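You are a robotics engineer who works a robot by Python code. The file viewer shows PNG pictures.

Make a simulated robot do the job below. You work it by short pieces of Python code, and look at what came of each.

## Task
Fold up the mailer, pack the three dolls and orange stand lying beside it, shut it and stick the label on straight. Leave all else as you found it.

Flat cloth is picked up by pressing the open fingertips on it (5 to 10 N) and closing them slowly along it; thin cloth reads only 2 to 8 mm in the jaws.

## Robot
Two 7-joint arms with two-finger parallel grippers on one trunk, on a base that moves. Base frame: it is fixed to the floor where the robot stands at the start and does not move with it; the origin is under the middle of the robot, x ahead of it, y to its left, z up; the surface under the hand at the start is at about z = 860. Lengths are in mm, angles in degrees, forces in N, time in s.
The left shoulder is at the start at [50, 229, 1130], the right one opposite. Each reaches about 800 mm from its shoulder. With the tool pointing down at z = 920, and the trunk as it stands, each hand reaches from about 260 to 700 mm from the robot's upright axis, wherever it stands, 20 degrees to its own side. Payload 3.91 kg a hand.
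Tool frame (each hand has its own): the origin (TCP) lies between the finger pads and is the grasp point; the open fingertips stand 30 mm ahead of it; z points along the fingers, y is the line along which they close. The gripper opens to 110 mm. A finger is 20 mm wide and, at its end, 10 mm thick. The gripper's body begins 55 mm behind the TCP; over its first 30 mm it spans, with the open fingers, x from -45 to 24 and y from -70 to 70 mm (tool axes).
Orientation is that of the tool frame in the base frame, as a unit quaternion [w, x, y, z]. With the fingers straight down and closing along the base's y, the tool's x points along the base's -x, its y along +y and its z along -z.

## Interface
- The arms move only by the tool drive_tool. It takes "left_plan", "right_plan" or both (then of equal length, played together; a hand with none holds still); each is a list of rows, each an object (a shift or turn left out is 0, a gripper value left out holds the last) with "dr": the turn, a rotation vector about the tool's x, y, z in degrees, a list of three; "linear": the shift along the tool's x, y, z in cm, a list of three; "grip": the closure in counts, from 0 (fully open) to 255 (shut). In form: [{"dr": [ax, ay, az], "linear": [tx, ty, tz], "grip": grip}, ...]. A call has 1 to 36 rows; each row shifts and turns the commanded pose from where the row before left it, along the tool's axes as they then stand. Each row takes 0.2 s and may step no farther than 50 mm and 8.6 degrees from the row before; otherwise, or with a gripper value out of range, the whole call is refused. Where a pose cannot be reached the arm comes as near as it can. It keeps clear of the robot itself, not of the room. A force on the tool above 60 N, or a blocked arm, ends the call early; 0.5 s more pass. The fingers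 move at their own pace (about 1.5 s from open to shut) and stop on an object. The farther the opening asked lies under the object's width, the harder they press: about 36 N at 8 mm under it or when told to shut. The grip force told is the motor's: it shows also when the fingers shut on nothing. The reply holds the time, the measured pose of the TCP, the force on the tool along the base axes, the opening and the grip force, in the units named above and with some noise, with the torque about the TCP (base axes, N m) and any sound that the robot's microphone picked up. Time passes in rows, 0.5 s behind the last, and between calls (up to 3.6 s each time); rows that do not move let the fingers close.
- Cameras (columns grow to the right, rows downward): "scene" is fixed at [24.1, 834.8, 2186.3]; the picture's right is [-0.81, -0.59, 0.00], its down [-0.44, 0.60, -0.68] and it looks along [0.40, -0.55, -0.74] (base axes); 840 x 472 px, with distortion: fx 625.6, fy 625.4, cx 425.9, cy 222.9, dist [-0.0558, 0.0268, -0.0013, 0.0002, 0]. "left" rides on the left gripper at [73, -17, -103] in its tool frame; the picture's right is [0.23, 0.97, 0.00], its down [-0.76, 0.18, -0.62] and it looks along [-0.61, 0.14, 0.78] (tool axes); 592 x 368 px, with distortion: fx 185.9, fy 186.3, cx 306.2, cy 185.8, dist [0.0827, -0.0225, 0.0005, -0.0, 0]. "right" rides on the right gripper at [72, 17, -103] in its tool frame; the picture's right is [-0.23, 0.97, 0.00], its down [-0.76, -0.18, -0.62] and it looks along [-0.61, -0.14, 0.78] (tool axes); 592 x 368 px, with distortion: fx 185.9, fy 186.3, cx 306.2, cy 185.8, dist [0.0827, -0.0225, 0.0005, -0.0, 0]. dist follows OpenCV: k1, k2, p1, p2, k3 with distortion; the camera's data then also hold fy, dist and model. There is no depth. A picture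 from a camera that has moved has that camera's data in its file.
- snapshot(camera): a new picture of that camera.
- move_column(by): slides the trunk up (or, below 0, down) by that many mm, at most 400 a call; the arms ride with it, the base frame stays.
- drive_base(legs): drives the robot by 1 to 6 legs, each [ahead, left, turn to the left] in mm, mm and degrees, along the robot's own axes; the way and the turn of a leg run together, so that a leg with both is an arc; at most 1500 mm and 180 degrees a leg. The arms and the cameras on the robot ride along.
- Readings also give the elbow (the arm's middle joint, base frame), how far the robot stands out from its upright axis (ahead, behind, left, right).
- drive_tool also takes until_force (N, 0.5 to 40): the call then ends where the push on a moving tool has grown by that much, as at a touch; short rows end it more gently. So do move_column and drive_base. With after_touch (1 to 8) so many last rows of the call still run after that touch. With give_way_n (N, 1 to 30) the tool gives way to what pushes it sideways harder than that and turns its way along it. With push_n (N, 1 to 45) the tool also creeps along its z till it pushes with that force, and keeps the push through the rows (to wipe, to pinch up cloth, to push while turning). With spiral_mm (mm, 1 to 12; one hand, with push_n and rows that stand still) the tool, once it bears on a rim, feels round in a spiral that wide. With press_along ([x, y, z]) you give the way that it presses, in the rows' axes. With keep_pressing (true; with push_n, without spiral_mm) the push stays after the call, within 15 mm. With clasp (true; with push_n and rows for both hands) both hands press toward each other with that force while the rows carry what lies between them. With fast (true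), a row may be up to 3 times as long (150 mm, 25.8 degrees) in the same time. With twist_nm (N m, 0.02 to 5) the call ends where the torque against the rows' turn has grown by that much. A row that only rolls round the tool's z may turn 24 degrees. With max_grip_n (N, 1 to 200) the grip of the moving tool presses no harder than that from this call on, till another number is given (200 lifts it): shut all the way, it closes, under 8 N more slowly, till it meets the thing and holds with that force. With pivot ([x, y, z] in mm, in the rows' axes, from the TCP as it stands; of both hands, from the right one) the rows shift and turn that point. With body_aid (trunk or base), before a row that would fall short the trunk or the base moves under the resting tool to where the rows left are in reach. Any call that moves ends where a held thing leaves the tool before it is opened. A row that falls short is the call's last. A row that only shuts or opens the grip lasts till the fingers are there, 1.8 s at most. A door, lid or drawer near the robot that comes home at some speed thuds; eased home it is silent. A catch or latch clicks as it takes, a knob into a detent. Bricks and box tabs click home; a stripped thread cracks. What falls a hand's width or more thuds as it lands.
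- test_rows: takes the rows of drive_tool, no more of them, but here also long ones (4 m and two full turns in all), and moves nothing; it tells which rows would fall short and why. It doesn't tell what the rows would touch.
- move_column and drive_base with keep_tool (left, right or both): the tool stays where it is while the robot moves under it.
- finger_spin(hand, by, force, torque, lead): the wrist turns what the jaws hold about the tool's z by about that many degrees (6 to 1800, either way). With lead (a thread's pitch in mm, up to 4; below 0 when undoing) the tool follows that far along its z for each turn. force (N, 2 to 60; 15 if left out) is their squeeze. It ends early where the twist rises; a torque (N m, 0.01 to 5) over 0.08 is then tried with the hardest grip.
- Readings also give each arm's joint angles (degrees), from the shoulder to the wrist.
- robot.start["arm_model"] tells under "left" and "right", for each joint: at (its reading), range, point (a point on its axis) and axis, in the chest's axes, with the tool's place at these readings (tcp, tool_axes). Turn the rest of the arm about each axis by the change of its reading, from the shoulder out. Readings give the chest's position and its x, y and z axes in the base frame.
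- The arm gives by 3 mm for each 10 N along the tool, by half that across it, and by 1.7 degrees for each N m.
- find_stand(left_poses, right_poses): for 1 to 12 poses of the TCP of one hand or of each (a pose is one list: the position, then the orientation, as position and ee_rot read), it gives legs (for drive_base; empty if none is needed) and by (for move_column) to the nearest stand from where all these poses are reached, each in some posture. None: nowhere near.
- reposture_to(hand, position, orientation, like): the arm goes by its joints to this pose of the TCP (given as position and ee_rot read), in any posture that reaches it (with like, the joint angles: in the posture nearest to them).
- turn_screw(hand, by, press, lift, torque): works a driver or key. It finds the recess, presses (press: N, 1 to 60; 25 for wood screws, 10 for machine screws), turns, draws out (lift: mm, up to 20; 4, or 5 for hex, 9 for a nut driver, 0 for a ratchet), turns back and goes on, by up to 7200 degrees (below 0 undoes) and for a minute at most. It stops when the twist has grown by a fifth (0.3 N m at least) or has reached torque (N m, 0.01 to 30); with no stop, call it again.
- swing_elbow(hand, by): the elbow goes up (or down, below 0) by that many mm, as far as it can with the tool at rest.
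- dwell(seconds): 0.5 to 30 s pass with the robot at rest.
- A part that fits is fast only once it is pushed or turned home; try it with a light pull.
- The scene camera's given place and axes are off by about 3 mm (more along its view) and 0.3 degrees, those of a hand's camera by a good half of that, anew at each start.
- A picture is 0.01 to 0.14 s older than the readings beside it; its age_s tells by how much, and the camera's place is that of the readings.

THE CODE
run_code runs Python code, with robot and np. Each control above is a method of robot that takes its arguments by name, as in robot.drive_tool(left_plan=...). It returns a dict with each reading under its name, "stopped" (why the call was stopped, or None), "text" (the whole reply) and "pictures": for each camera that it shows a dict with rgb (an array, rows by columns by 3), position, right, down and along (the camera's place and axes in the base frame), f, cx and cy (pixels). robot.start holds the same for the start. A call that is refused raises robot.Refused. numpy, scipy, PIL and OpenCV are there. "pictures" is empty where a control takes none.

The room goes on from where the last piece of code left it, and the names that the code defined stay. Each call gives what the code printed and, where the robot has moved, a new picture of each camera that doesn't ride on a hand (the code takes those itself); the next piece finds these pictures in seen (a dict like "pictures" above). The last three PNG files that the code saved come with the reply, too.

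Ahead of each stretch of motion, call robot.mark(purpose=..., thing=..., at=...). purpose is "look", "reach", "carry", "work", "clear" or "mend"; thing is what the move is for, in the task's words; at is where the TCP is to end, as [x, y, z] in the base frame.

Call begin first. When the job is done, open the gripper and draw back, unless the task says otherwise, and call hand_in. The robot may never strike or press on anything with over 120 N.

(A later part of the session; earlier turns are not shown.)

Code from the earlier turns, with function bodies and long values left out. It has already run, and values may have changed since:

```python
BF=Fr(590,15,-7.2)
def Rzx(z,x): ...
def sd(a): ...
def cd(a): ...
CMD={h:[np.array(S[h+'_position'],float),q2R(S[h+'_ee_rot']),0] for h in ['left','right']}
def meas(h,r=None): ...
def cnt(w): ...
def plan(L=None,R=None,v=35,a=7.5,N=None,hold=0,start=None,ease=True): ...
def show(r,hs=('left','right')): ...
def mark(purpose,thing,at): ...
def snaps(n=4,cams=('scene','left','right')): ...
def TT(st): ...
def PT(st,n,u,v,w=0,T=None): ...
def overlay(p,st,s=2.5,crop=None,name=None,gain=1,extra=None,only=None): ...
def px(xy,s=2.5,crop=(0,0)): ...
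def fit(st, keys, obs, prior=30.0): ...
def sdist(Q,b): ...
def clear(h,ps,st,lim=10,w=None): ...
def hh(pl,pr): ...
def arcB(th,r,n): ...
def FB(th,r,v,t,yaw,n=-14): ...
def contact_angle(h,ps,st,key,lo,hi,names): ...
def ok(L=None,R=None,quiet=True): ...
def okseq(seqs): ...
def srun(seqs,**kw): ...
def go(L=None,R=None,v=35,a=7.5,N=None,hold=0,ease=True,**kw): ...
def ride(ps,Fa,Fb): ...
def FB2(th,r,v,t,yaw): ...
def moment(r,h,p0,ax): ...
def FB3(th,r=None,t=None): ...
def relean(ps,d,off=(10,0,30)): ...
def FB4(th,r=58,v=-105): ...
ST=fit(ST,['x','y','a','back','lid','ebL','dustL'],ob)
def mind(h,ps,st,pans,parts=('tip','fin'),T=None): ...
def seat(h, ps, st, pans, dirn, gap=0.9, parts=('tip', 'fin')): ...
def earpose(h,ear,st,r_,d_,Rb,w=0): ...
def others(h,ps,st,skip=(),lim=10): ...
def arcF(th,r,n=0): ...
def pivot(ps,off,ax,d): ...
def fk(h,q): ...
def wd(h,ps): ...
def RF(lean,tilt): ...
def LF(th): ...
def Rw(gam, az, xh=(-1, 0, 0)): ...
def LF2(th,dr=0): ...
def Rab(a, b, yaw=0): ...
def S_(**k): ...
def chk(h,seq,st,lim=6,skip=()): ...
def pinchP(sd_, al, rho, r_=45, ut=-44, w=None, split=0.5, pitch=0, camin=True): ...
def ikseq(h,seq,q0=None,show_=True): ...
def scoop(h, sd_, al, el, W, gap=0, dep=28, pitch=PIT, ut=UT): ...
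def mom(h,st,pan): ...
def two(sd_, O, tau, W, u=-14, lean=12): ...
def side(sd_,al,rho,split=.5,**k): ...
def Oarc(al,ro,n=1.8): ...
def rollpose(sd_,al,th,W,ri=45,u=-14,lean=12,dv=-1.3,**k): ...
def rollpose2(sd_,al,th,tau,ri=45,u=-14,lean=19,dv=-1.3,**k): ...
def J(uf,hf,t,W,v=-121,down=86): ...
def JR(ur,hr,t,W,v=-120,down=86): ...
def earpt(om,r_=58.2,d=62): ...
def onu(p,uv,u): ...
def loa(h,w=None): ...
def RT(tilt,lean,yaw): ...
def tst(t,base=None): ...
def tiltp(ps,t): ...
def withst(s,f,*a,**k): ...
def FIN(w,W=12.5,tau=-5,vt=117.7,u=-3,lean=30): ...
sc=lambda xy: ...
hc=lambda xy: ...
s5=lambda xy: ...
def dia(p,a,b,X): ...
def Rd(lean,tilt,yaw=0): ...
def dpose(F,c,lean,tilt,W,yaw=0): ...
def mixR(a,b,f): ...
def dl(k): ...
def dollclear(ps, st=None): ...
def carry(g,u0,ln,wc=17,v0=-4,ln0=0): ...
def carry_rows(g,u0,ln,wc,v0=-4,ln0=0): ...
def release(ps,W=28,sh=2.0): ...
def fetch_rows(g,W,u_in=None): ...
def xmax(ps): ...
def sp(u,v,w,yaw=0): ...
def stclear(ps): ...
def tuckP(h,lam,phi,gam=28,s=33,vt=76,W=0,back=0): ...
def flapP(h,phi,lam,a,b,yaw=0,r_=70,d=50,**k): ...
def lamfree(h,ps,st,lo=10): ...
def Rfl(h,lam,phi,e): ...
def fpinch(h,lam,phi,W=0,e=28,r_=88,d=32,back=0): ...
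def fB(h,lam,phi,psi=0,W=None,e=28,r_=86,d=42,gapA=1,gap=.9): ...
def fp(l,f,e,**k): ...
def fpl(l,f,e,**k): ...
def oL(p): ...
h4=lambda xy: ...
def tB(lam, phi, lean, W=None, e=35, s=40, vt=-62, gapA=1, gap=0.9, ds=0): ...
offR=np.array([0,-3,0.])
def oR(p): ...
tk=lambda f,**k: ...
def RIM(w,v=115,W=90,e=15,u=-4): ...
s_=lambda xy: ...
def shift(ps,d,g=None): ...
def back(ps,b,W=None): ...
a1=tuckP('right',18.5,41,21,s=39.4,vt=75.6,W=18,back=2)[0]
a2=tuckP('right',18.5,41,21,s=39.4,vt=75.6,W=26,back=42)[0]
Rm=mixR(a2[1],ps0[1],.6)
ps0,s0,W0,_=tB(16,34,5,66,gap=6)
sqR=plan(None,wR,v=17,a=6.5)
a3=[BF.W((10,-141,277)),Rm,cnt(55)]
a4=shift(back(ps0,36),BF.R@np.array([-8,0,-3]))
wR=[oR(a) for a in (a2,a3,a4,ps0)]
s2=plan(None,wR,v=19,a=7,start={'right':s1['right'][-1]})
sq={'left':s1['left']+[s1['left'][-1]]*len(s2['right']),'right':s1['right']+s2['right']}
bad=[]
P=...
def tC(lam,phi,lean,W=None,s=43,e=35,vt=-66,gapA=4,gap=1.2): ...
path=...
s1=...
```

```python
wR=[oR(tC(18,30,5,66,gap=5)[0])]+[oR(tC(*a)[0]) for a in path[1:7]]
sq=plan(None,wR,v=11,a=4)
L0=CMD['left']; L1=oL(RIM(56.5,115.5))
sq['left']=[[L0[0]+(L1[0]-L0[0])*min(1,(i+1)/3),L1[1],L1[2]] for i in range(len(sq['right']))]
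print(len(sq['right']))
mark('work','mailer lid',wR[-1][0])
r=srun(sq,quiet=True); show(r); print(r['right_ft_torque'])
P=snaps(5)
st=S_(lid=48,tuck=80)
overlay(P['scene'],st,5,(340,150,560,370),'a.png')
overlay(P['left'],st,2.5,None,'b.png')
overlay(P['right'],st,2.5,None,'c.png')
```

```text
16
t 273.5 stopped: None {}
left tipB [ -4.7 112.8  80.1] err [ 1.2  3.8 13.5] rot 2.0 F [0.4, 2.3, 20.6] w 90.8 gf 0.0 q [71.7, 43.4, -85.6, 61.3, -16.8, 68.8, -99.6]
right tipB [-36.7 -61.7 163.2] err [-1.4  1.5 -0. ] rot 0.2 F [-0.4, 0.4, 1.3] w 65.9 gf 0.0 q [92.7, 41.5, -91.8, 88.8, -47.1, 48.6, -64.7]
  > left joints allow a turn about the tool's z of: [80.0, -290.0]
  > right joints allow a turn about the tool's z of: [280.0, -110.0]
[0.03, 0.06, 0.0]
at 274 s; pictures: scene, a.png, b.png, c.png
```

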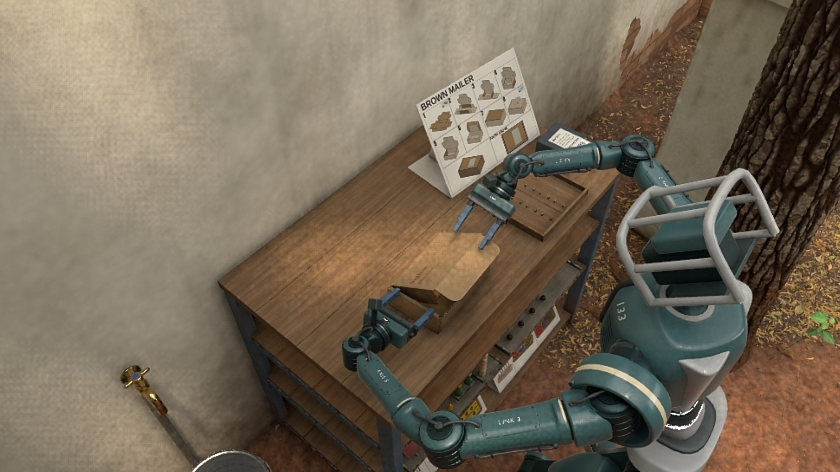

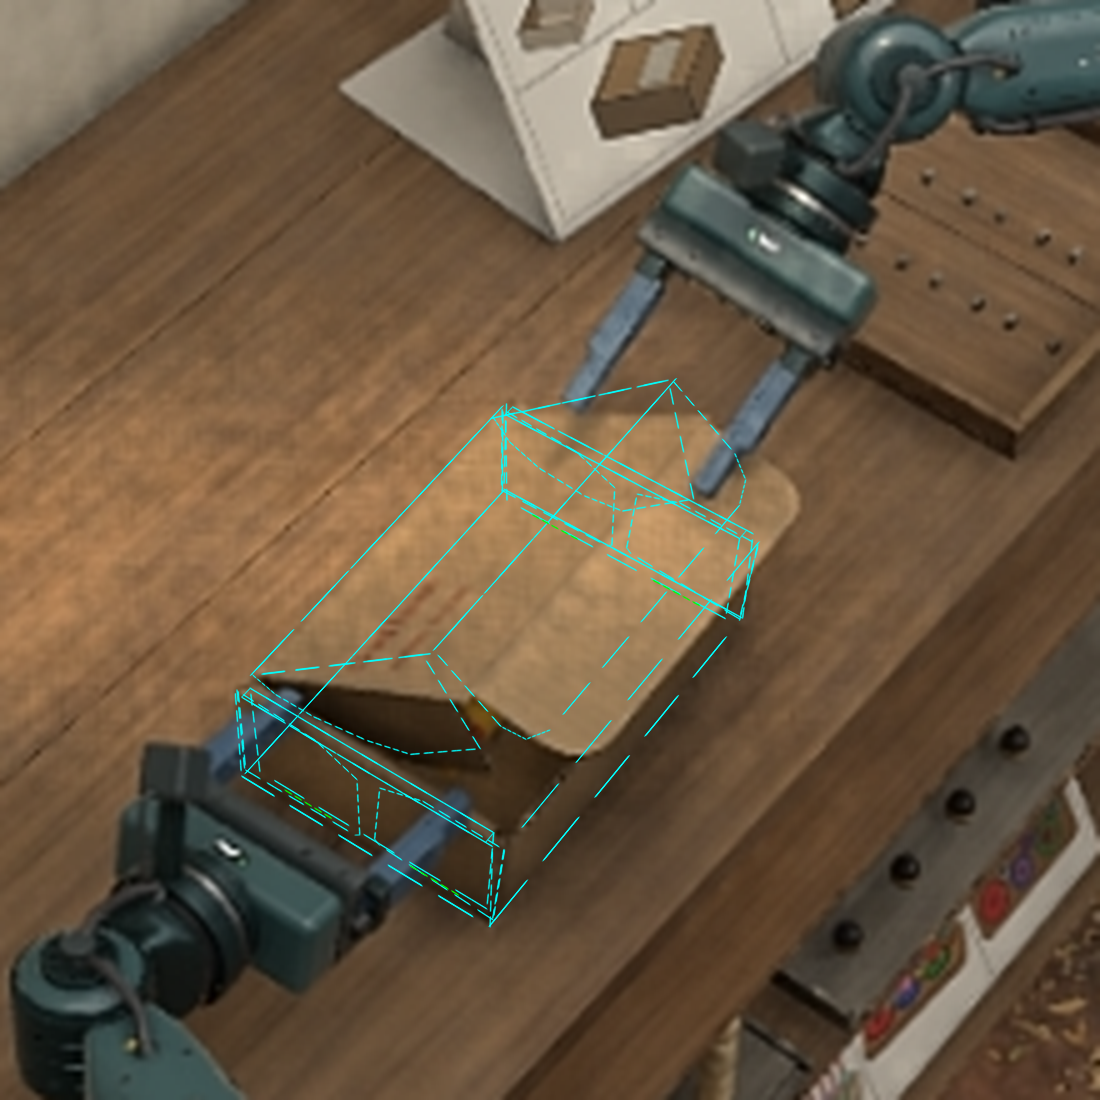

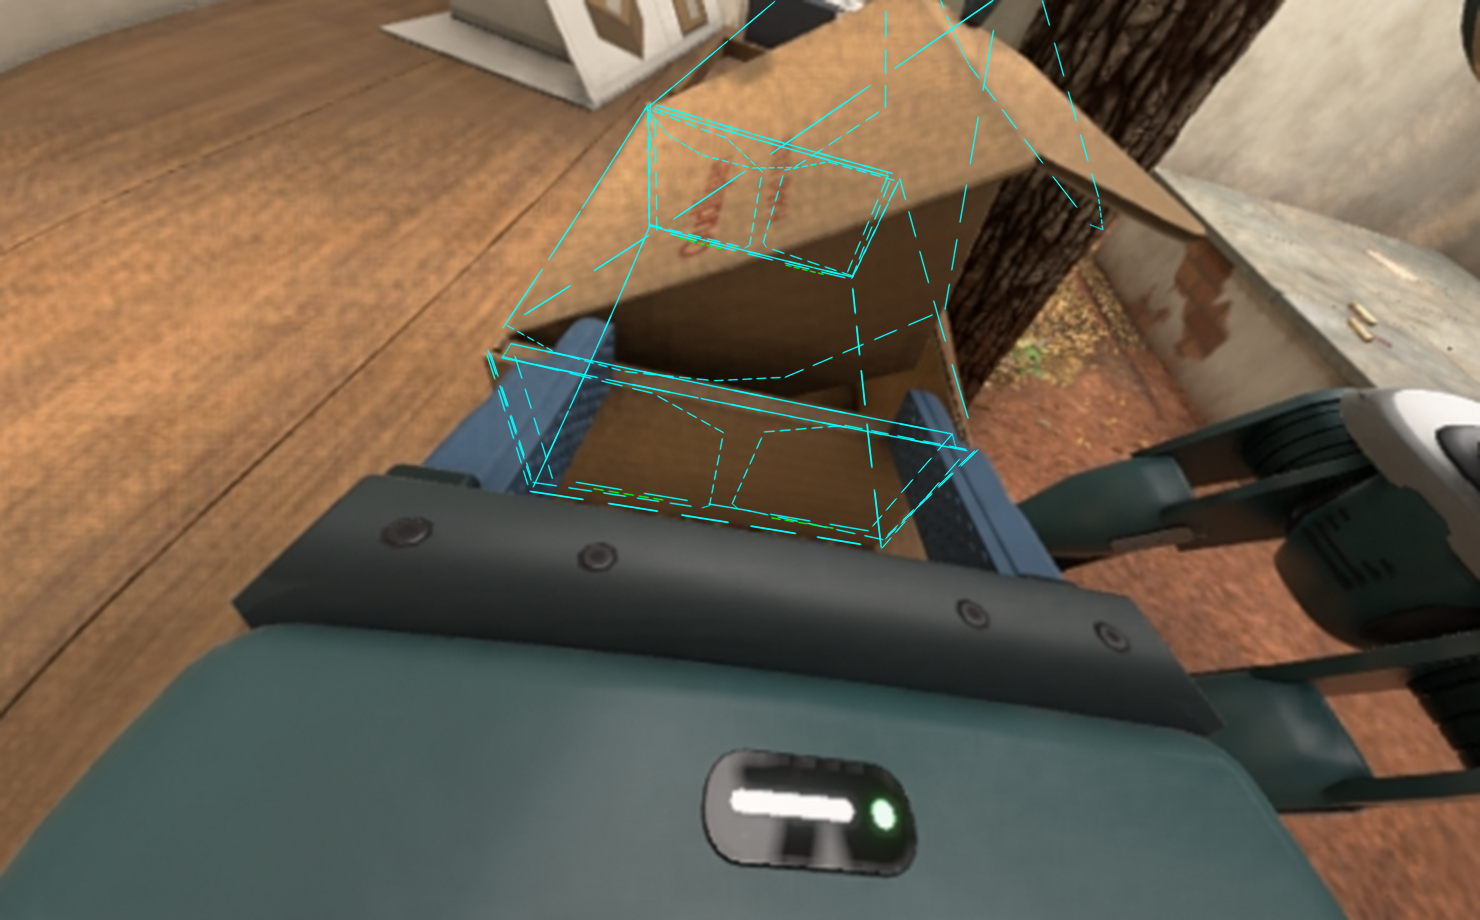

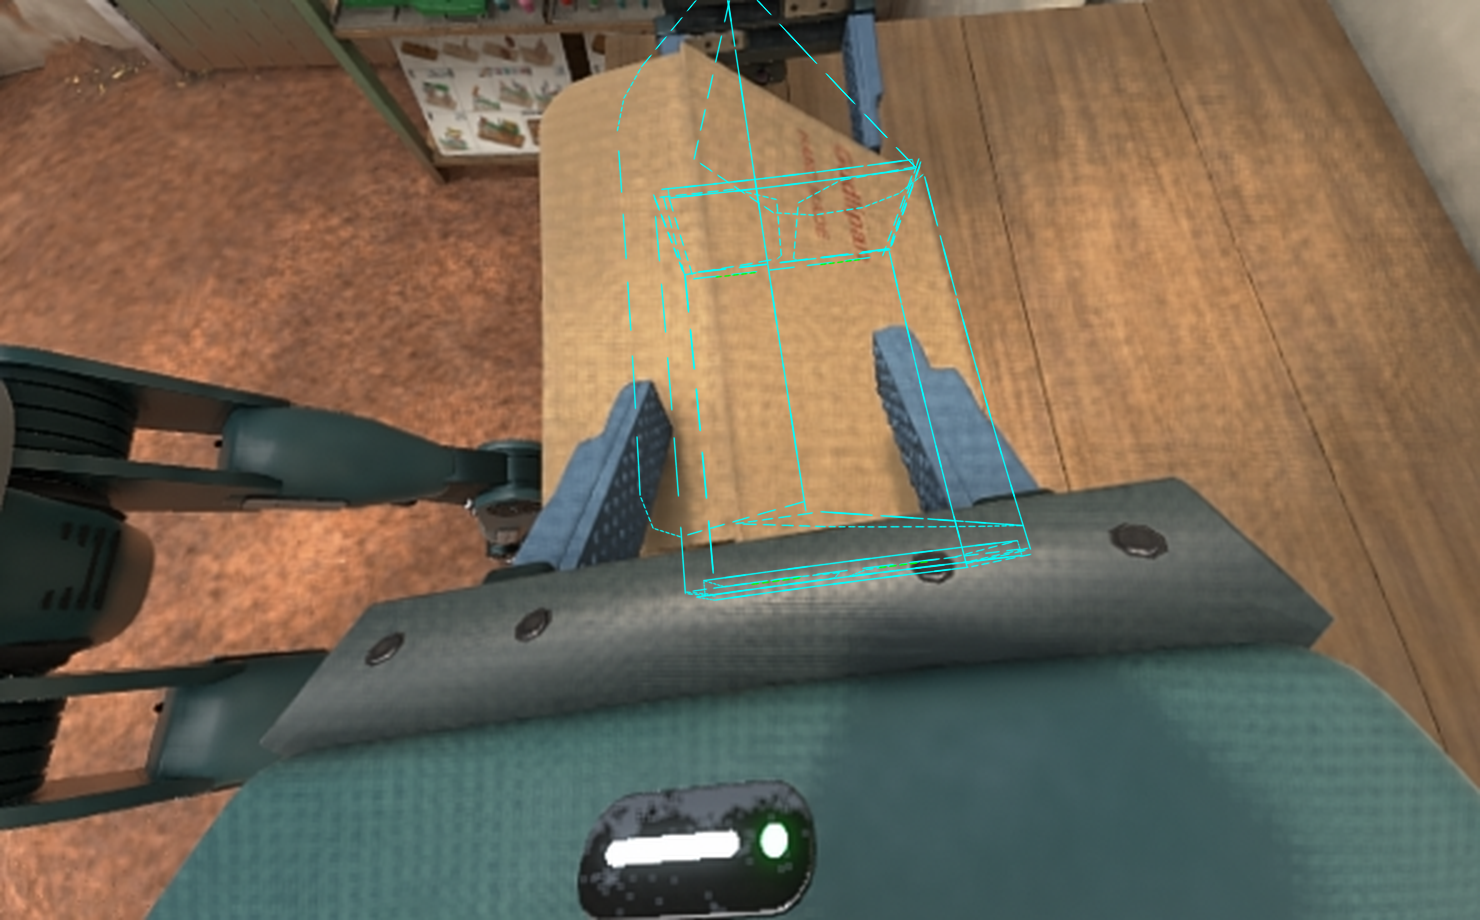

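```python
s_=lambda xy:px(xy,5,(340,150))
obs=[(P['left'],'lid',298,105,px((1038,157))),(P['right'],'lid',298,105,px((685,42))),(P['scene'],'lid',298,105,s_((470,697))),(P['left'],'tuck',365,84,px((1206,235))),(P['scene'],'tuck',365,-84,s_((800,512))),(P['scene'],'tuck',365,84,s_((605,750)))]
st=fit(S_(lid=62,tuck=35),['lid','tuck'],obs)
overlay(P['left'],st,2.5,None,'b.png')
def tP(lam,phi,gam=12,sc=42,vt=83,W=0,back=0):
    st=S_(lid=lam,tuck=phi,dustL=98,dustR=99); Rt,tt=TT(st)['tuck']
    Rw_=Rt@Rzx([sd(gam),cd(gam),0],[-1,0,0])
    tip=Rt@np.array([298+sc+(99-vt)*np.tan(np.radians(gam)),-vt,0])+tt-Rw_[:,2]*back
    return [tip-30*Rw_[:,2],Rw_,cnt(W)],st
pp=[(29,31),(36,42),(44,58),(51,76),(56,90),(60,98),(63,100.5),(65,100),(67,99),(68.5,97)]
q0=None
for a in pp:
    ps,s1=tP(*a); ps2=[ps[0],ps[1],cnt(2.8)]
    print(a,BF.B(ps[0]+30*ps[1][:,2]).round(1),'wd',wd('right',ps),[x for x in clear('right',ps2,s1,lim=7) if x[2]!='tuck'][:4],'tip',BF.B(PT(s1,'tuck',365,0,-1.4)).round(1))
print(BF.B(PT(ST,'front',-147.5,50,1.4)))
ikseq('right',[CMD['right']]+[[tP(29,31)[0][0],mixR(CMD['right'][1],tP(29,31)[0][1],t),0] for t in (.33,.66)]+[tP(*a)[0] for a in pp]);
```

```text
{'lid': 59.6, 'tuck': 41.2} res [-0.5 -0.2 -0.   0.9 -1.6  1.2 -0.5 -1.6 -1.3  2.9  0.   1. ]
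(29, 31) [-31.1 -83.  228.6] wd 537 [] tip [-48.9  -0.  240.9]
(36, 42) [-52.  -83.  205.9] wd 523 [] tip [-72.8   0.  212.1]
(44, 58) [-68.6 -83.  173.8] wd 509 [] tip [-90.1  -0.  171.1]
(51, 76) [-73.4 -83.  142.5] wd 499 [] tip [-91.7  -0.  131. ]
(56, 90) [-70.7 -83.  121.6] wd 493 [(4.1, 'fin+', 'dustR', (281, -134)), (5.7, 'tip+', 'dustR', (281, -134))] tip [-84.2  -0.  104.7]
(60, 98) [-68.1 -83.  108.3] wd 490 [(1.0, 'tip+', 'dustR', (281, -134)), (3.8, 'fin+', 'dustR', (282, -132))] tip [-77.8  -0.   88.9]
(63, 100.5) [-67.9 -83.   99.9] wd 488 [(-0.2, 'tip+', 'dustR', (281, -134)), (3.7, 'fin+', 'dustR', (282, -132))] tip [-75.7  -0.   79.7]
(65, 100) [-69.1 -83.   94.9] wd 487 [(-0.1, 'tip+', 'dustR', (281, -134)), (3.7, 'fin+', 'dustR', (282, -132))] tip [-76.4   0.   74.5]
(67, 99) [-70.5 -83.   89.9] wd 486 [(0.4, 'tip+', 'dustR', (281, -134)), (3.7, 'fin+', 'dustR', (282, -132)), (6.9, 'fin+', 'rimR', (-55, -196))] tip [-77.5   0.   69.4]
(68.5, 97) [-72.5 -83.   86.4] wd 486 [(1.6, 'tip+', 'dustR', (281, -134)), (3.4, 'fin+', 'rimR', (-57, -196)), (3.8, 'fin+', 'dustR', (282, -132)), (4.1, 'fin+', 'inR', (-57, -196))] tip [-79.6  -0.   66. ]
[-81.14  50.    72.19]
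[ 93.  42. -92.  88. -47.  49. -65.] 0.0 [ 293. -420. 1147.]
[ 94.  35. -91.  67. -26.  74. -41.] 0.0 [ 313. -390. 1156.]
[ 90.  32. -93.  58.  -9.  82. -12.] 0.0 [ 322. -376. 1134.]
[ 85.  36. -95.  65.   9.  73.  19.] 0.0 [ 310. -395. 1113.]
[ 84.  39. -95.  70.   5.  72.   1.] 0.0 [ 301. -408. 1109.]
[ 83.  41. -96.  75.  -0.  68. -22.] 0.0 [ 293. -418. 1104.]
[ 82.  43. -96.  78.  -5.  64. -46.] 0.0 [ 286. -426. 1099.]
[ 81.  44. -96.  80.  -8.  59. -65.] 0.0 [ 282. -429. 1095.]
[ 80.  44. -97.  81.  -9.  56. -77.] 0.0 [ 280. -432. 1091.]
[ 79.  45. -97.  82.  -9.  55. -83.] 0.0 [ 278. -433. 1088.]
[ 78.  45. -97.  82.  -9.  54. -85.] 0.0 [ 277. -434. 1086.]
[ 78.  45. -97.  82.  -9.  54. -87.] 0.0 [ 276. -434. 1085.]
[ 78.  45. -97.  82.  -9.  54. -87.] 0.0 [ 276. -434. 1083.]
at 274 s; pictures: b.png
```

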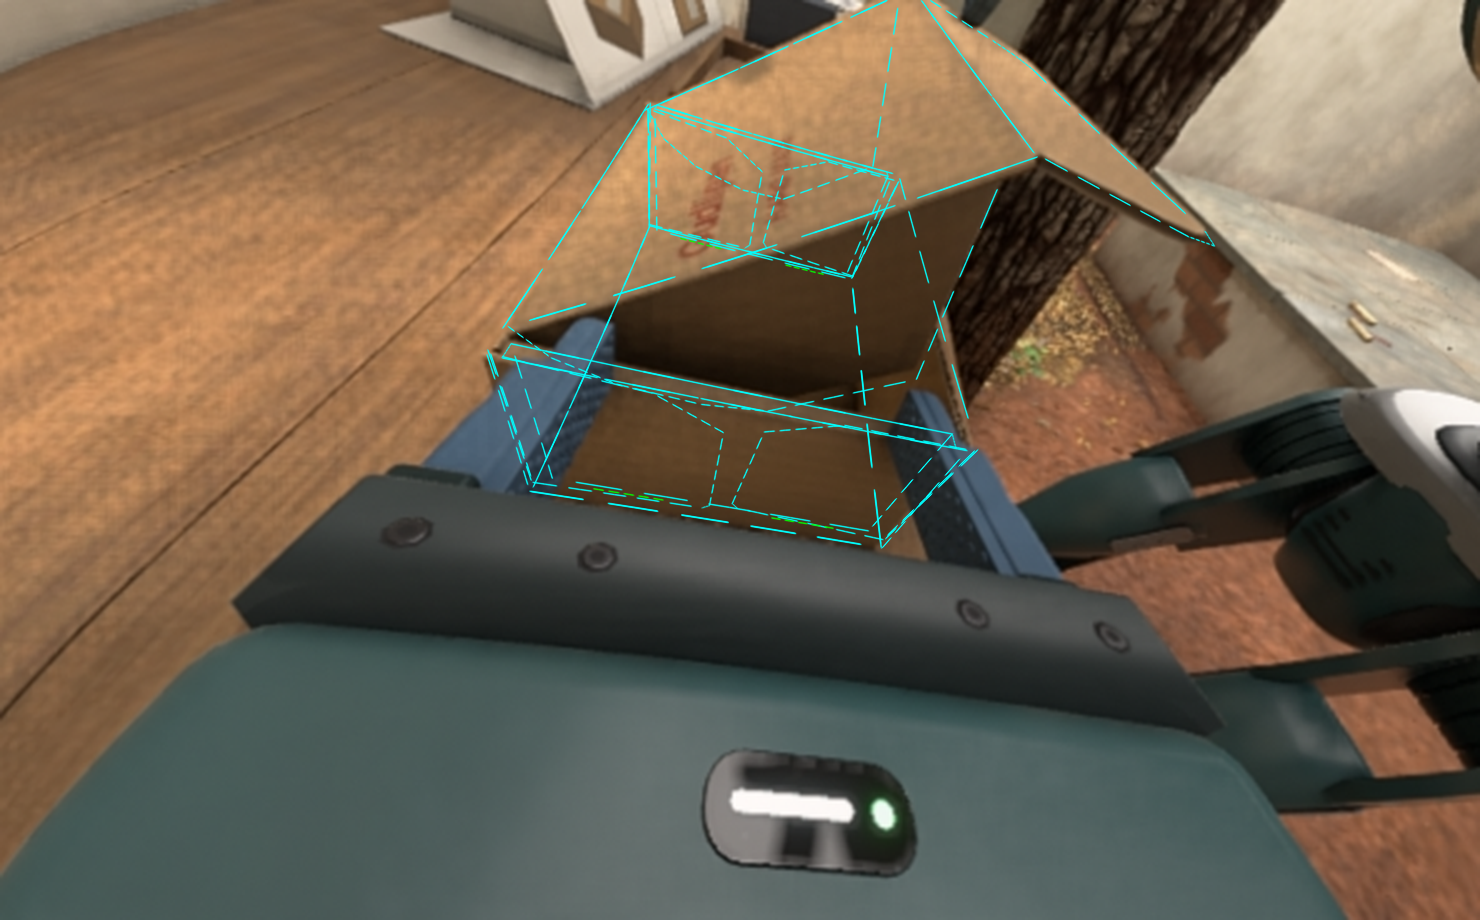

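```python
pre=tP(30,34,W=34,back=42)[0]
c0=[CMD['right'][0]-offR,CMD['right'][1],CMD['right'][2]]
def tipw(t,R,W): return [BF.W(t)-30*R[:,2],R,cnt(W)]
b1=tipw((-22,-70,200),mixR(c0[1],pre[1],.10),56)
b2=tipw((-14,-88,234),mixR(c0[1],pre[1],.27),46)
b3=tipw((-19,-116,243),mixR(c0[1],pre[1],.55),38)
print(BF.B(pre[0]+30*pre[1][:,2]))
sq=plan(None,[b1,b2,b3,pre],v=16,a=7.5,start={'right':c0})
for i,q in enumerate(sq['right']):
    lam=None
    for l in np.arange(28,64,1.):
        s1=S_(lid=l,tuck=35)
        if all(mind('right',q,S_(lid=l2,tuck=35),['lid','tuck','dustR'],('tip','fin','body','motor','cam'))[0]>1 for l2 in (l,l+2,l+5,l+9,l+14)): lam=l; break
    print(i,BF.B(q[0]+30*q[1][:,2]).round(0),round(110*(1-q[2]/255)),wd('right',q),'lid',lam,clear('right',q,S_(lid=lam or 60,tuck=35),lim=9)[:2])
```

```text
[ -27.15 -124.08  220.63]
0 [-33. -62. 169.] 64 471 lid 58.0 [(2.1, 'tip-', 'tuck', (322, -66))]
1 [-29. -65. 181.] 61 482 lid 52.0 [(1.1, 'tip-', 'tuck', (326, -70))]
2 [-24. -69. 195.] 57 495 lid 46.0 [(2.5, 'tip-', 'tuck', (334, -74))]
3 [-20. -74. 207.] 54 509 lid 40.0 [(2.0, 'tip-', 'tuck', (342, -78))]
4 [-18. -80. 218.] 50 523 lid 35.0 [(2.7, 'tip-', 'tuck', (350, -82))]
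5 [-15. -86. 230.] 47 536 lid 30.0 [(3.1, 'tip-', 'tuck', (362, -86)), (7.4, 'tip+', 'tuck', (302, -94))]
6 [-15. -92. 235.] 45 545 lid 28.0 [(4.3, 'tip+', 'tuck', (310, -98)), (4.8, 'tip-', 'tuck', (358, -94))]
7 [-16. -97. 237.] 44 552 lid 28.0 [(3.1, 'tip+', 'tuck', (311, -102)), (8.3, 'tip+', 'lid', (298, -105))]
8 [ -17. -103.  238.] 42 557 lid 28.0 [(7.1, 'tip+', 'tuck', (309, -102))]
9 [ -18. -108.  240.] 40 562 lid 28.0 []
10 [ -19. -114.  242.] 38 566 lid 28.0 []
11 [ -20. -117.  241.] 38 568 lid 28.0 []
12 [ -22. -118.  238.] 37 568 lid 28.0 []
13 [ -23. -118.  236.] 37 567 lid 28.0 []
14 [ -24. -119.  233.] 36 565 lid 28.0 []
15 [ -25. -120.  230.] 36 562 lid 28.0 []
16 [ -26. -122.  227.] 35 559 lid 28.0 []
17 [ -27. -123.  225.] 35 555 lid 28.0 []
18 [ -27. -124.  222.] 35 550 lid 28.0 []
19 [ -27. -124.  221.] 34 548 lid 28.0 []
at 274 s; pictures: none, as the robot has not moved
```

```python
b1=tipw((-22,-70,200),mixR(c0[1],pre[1],.14),56)
b2=tipw((-14,-93,238),mixR(c0[1],pre[1],.36),46)
b3=tipw((-21,-122,241),mixR(c0[1],pre[1],.66),38)
sq=plan(None,[oR(a) for a in (b1,b2,b3,pre)],v=16,a=7.8)
for i,q in enumerate(sq['right']):
    q=[q[0]-offR,q[1],q[2]]
    print(i,BF.B(q[0]+30*q[1][:,2]).round(0),clear('right',q,S_(lid=28,tuck=33),lim=6)[:1])
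mark('mend','mailer lid',pre[0])
r=srun(sq,quiet=True); show(r)
P=snaps(5)
st=S_(lid=29,tuck=33)
overlay(P['scene'],st,5,(340,150,560,370),'a.png')
overlay(P['left'],st,2.5,None,'b.png')
overlay(P['right'],st,2.5,None,'c.png')
```

```text
0 [-33. -62. 169.] [(-4.1, 'fin+', 'tuck', (303, -102))]
1 [-29. -65. 181.] [(-7.5, 'fin+', 'tuck', (301, -102))]
2 [-24. -69. 194.] [(-6.4, 'fin+', 'lid', (298, -101))]
3 [-21. -74. 206.] [(-5.0, 'tip+', 'lid', (298, -93))]
4 [-19. -80. 216.] [(-4.7, 'tip+', 'tuck', (298, -88))]
5 [-17. -86. 226.] [(-4.5, 'tip-', 'tuck', (361, -92))]
6 [-15. -92. 236.] [(2.4, 'tip+', 'tuck', (306, -98))]
7 [-15. -97. 238.] [(2.6, 'tip+', 'tuck', (315, -102))]
8 [ -17. -103.  239.] [(5.9, 'tip+', 'tuck', (309, -102))]
9 [ -18. -108.  239.] []
10 [ -20. -114.  240.] []
11 [ -21. -120.  241.] []
12 [ -22. -122.  239.] []
13 [ -23. -122.  236.] []
14 [ -25. -123.  232.] []
15 [ -26. -123.  229.] []
16 [ -26. -124.  225.] []
17 [ -27. -124.  222.] []
18 [ -27. -124.  221.] []
t 278.1 stopped: None {}
left tipB [ -4.7 112.7  80.1] err [ 1.2  3.7 13.5] rot 2.0 F [-0.3, 3.5, 20.3] w 90.8 gf 0.1 q [72.2, 43.7, -85.6, 61.8, -16.9, 68.7, -99.0]
right tipB [ -27.5 -123.8  220.2] err [-0.1  3.3 -0.4] rot 0.5 F [-0.2, 0.0, -0.3] w 34.3 gf 0.0 q [85.7, 38.1, -96.7, 60.3, 8.8, 80.6, 15.7]
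  > right joints allow a turn about the tool's z of: [170.0, -210.0]
at 278 s; pictures: scene, a.png, b.png, c.png
```

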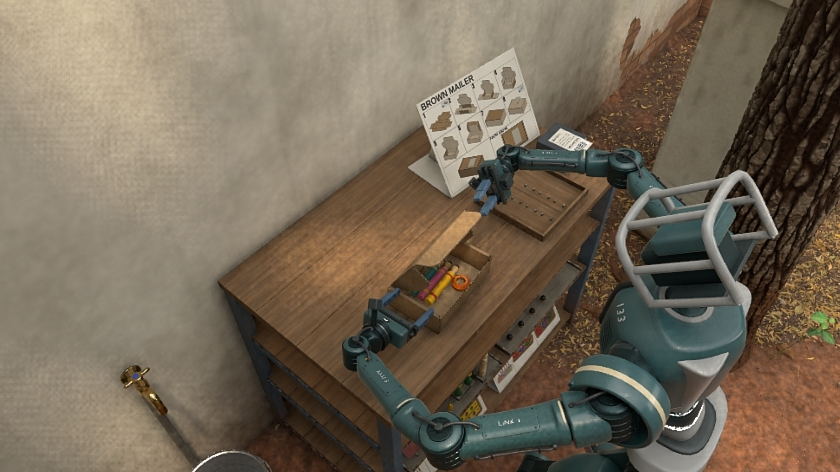

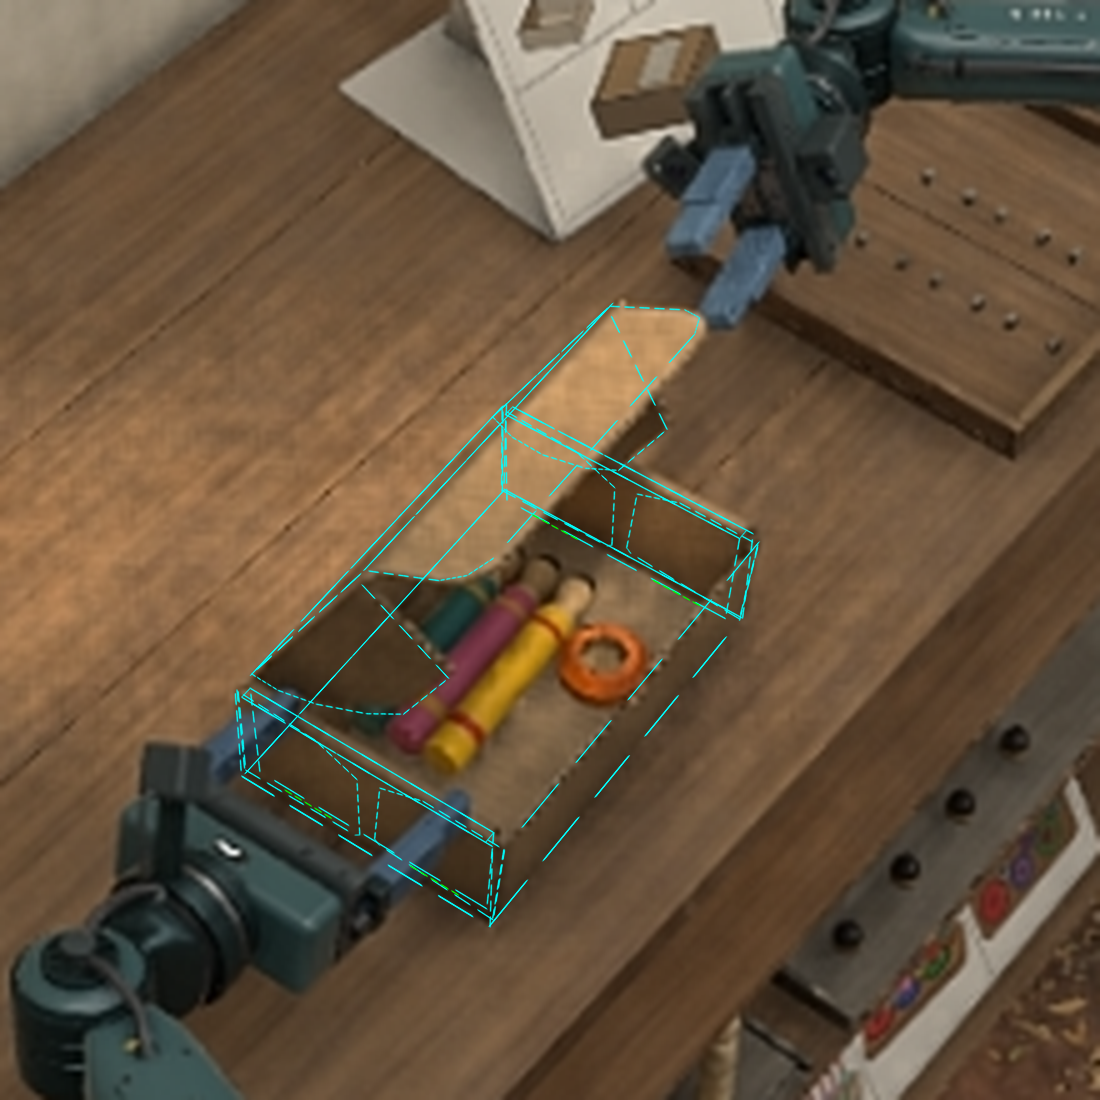

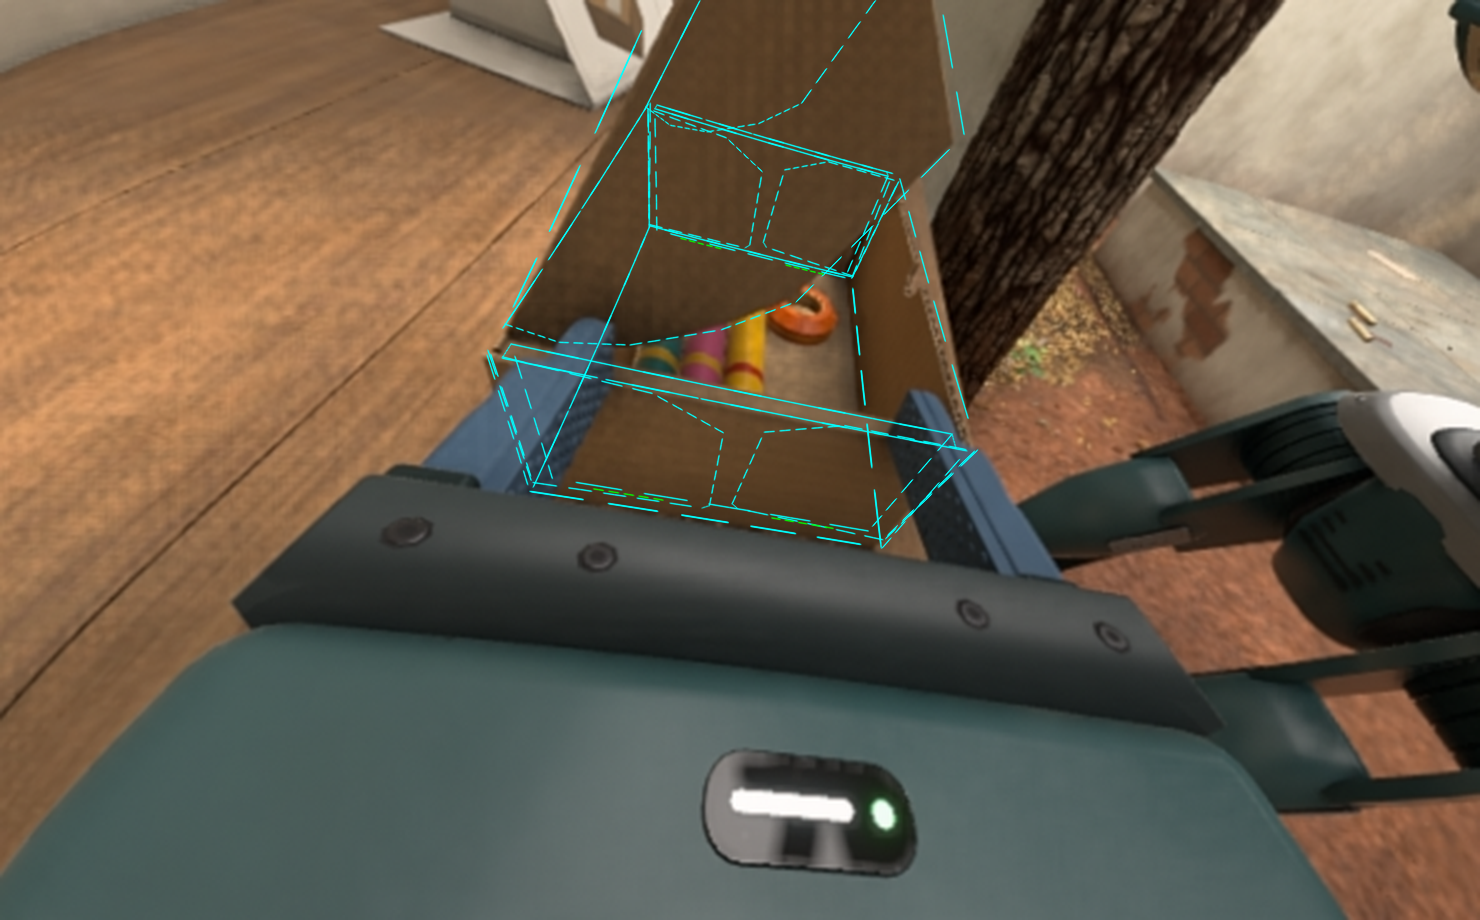

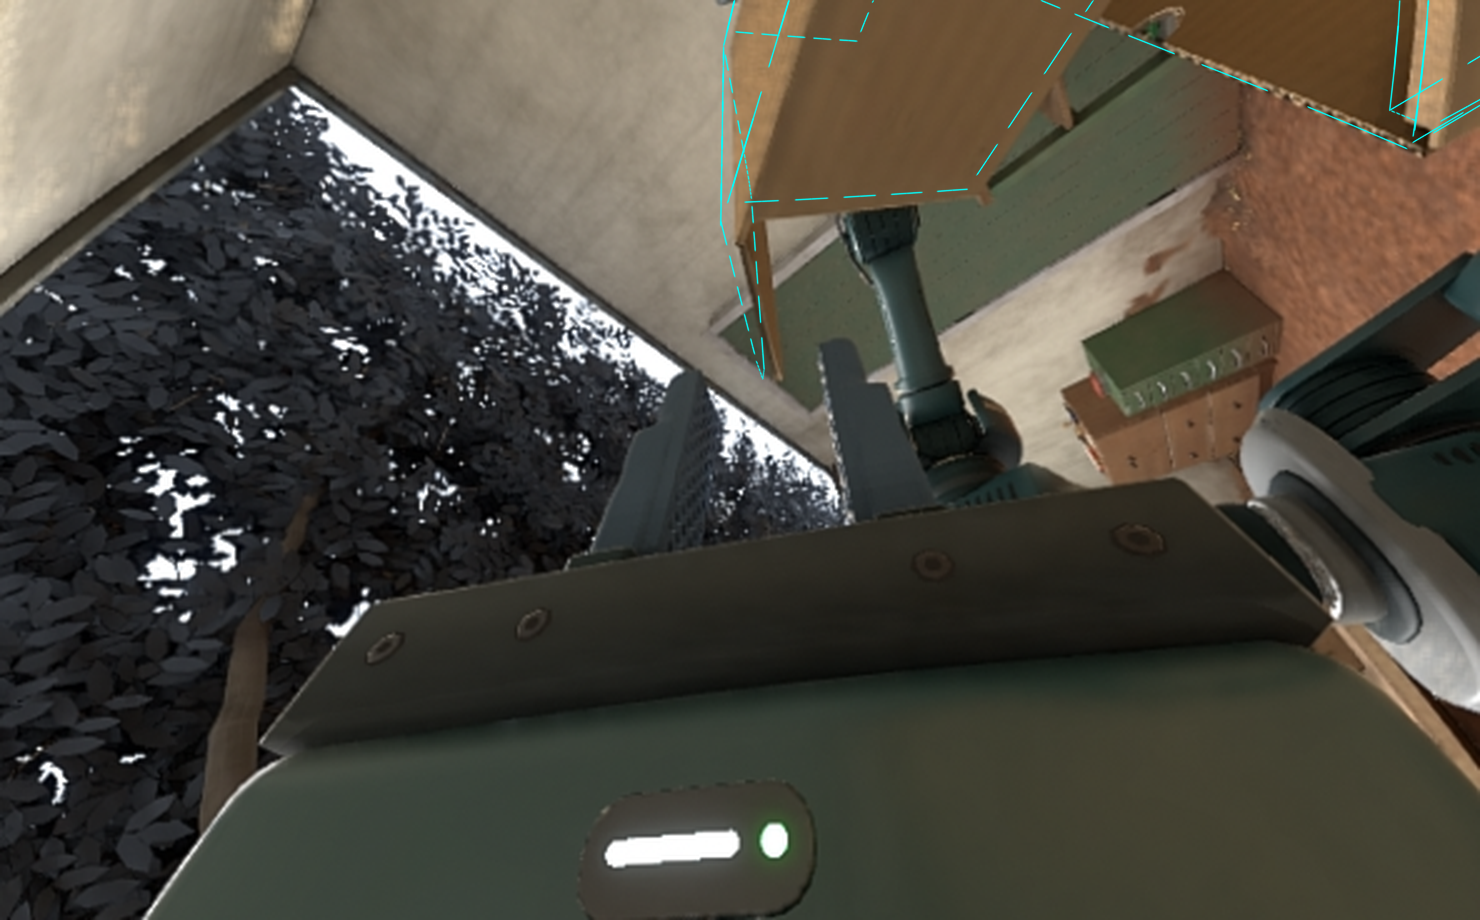

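```python
overlay(P['right'],None,6,(260,0,440,170),'c.png',gain=1.3)
overlay(P['right'],None,6,(430,0,592,100),'b.png',gain=1.3)
overlay(P['left'],None,5,(180,0,420,200),'a.png',gain=1.3)
```

```text
at 278 s; pictures: c.png, b.png, a.png
```

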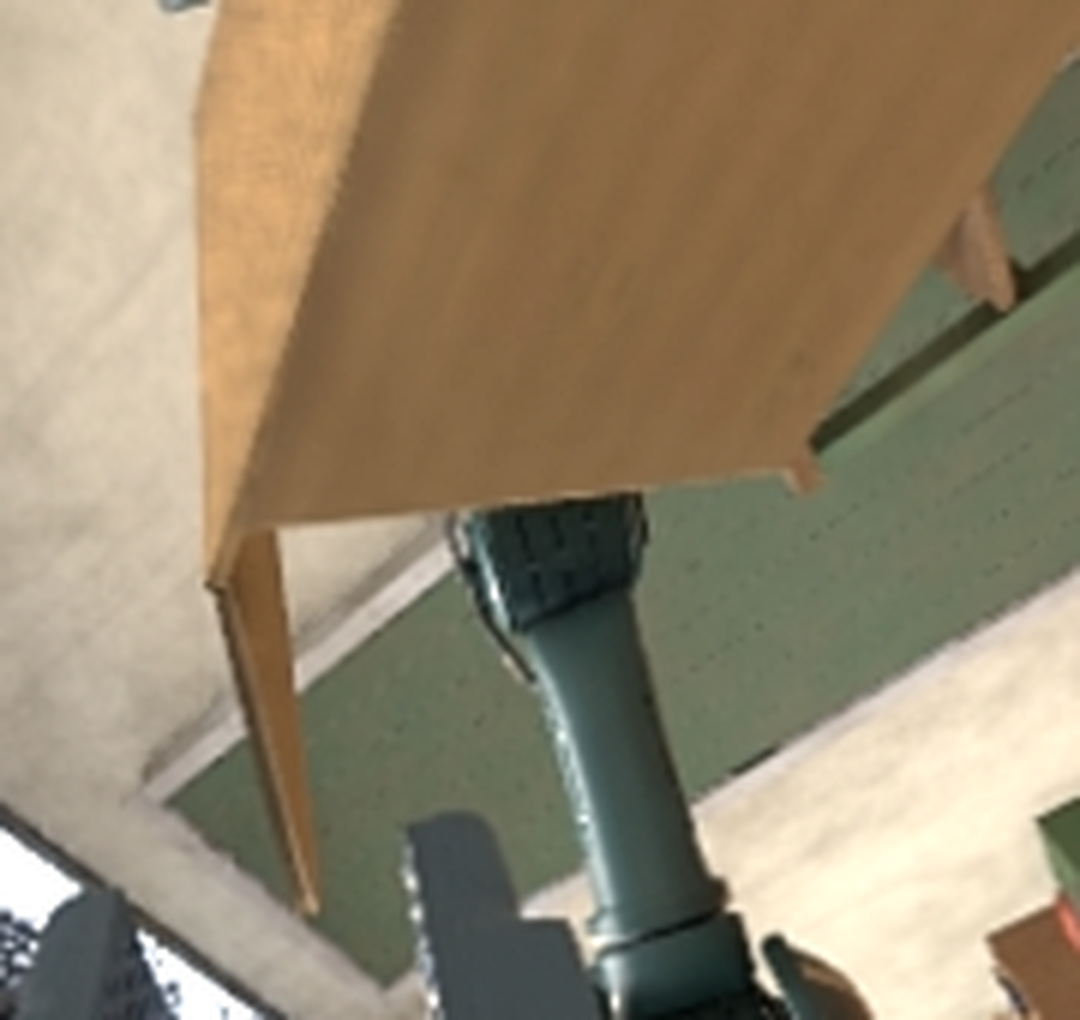

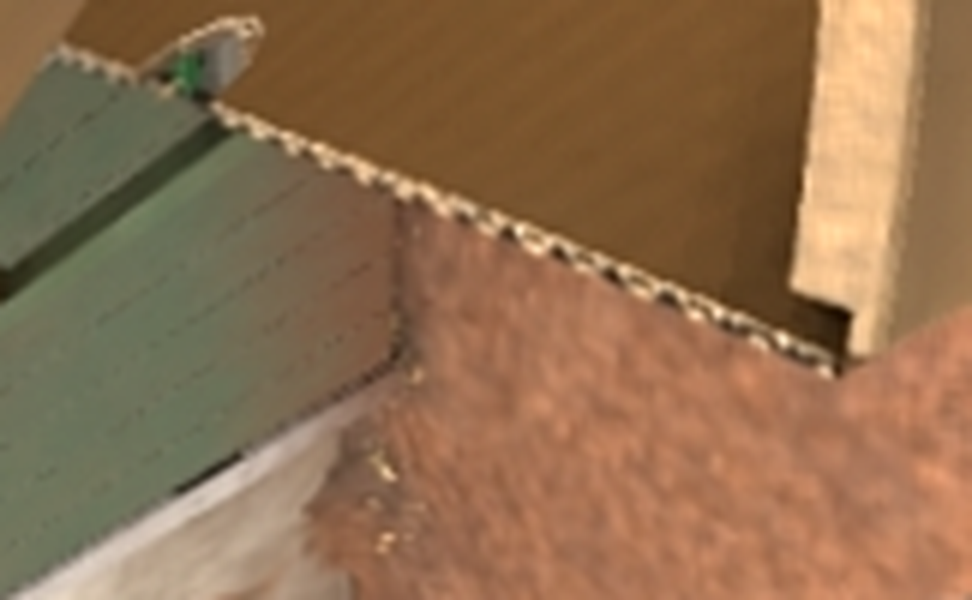

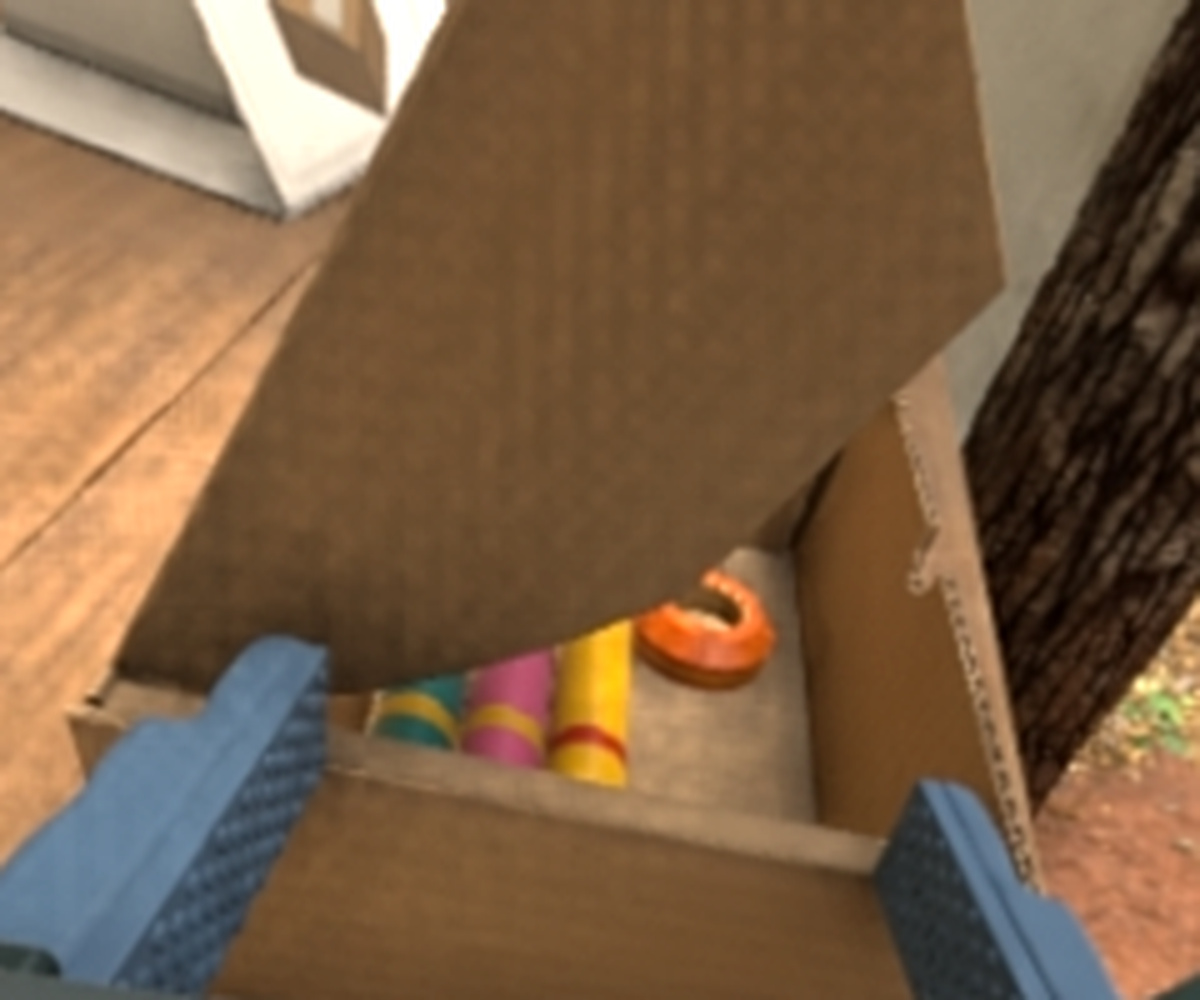

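```python
c_=lambda xy:px(xy,6,(260,0)); b_=lambda xy:px(xy,6,(430,0)); a_=lambda xy:px(xy,5,(180,0))
oR_=[(P['right'],'lid',298,-105,c_((215,583))),(P['right'],'lid',298,105,c_((200,115))),(P['right'],'tuck',356,-100,c_((310,912))),(P['right'],'dustR',269,-170,c_((803,468))),
(P['right'],'front',-147.5,-116,b_((835,372))),(P['right'],'front',-147.5,-17,b_((208,106))),(P['right'],'front',-147.5,17,b_((138,80)))]
oO=[(P['left'],'dustL',213,170,a_((1003,285))),(P['left'],'front',-147.5,-116,a_((900,400))),(P['left'],'front',-147.5,17,a_((945,583))),(P['left'],'outL',77.5,190.5,a_((70,715))),
(P['scene'],'lid',298,105,s_((371,572))),(P['scene'],'lid',298,-105,s_((620,303))),(P['scene'],'outR',-77.5,-190.5,s_((757,538))),(P['scene'],'base',-77,118.3,s_((491,920)))]
s0=S_(lid=31,tuck=33)
stA=fit(s0,['x','y','a','lid','tuck','dustR','dustL','front'],oR_+oO)
stB=fit(s0,['x','y','a','z','lid','tuck','dustR','front'],oR_,prior=3)
p,R=meas('right')
for s1 in (stA,stB):
    Rt,tt=TT(s1)['tuck']; print((Rt.T@(p+30*R[:,2]-tt)).round(1),(Rt.T@R).round(3))
overlay(P['right'],stA,6,(260,0,440,170),'c.png',gain=1.3);
```

```text
{'x': 567.0, 'y': 25.2, 'a': 0.1, 'lid': 30.5, 'tuck': 33.7, 'dustR': 100.3, 'dustL': 156.0, 'front': 86.6} res [ -0.4  -0.8  -1.5   0.6   0.2   2.6   0.2  -0.2  -3.3  -0.4   2.3   2.1  -5.7  -1.6 -92.8   1.2  -0.1  -9.4   2.5  -0.7   1.7  -5.9  -0.2   0.5   0.9   0.6
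   0.3  -1.5  -0.1   0.4]
{'x': 565.2, 'y': 25.6, 'a': 0.2, 'z': 862.2, 'lid': 29.8, 'tuck': 33.8, 'dustR': 100.8, 'front': 86.5} res [ 0.2 -1.8 -0.9  0.4  0.1  2.1  0.2 -0.1 -0.4 -0.1  4.5  2.5 -3.6 -1.1]
[ 332.4 -120.9   -1.5] [[-0.97  0.    0.22]
 [ 0.22 -0.01  0.97]
 [ 0.    1.    0.01]]
[ 332.8 -121.1   -1.7] [[-0.97 -0.01  0.22]
 [ 0.22 -0.01  0.97]
 [-0.01  1.    0.01]]
at 278 s; pictures: c.png
```

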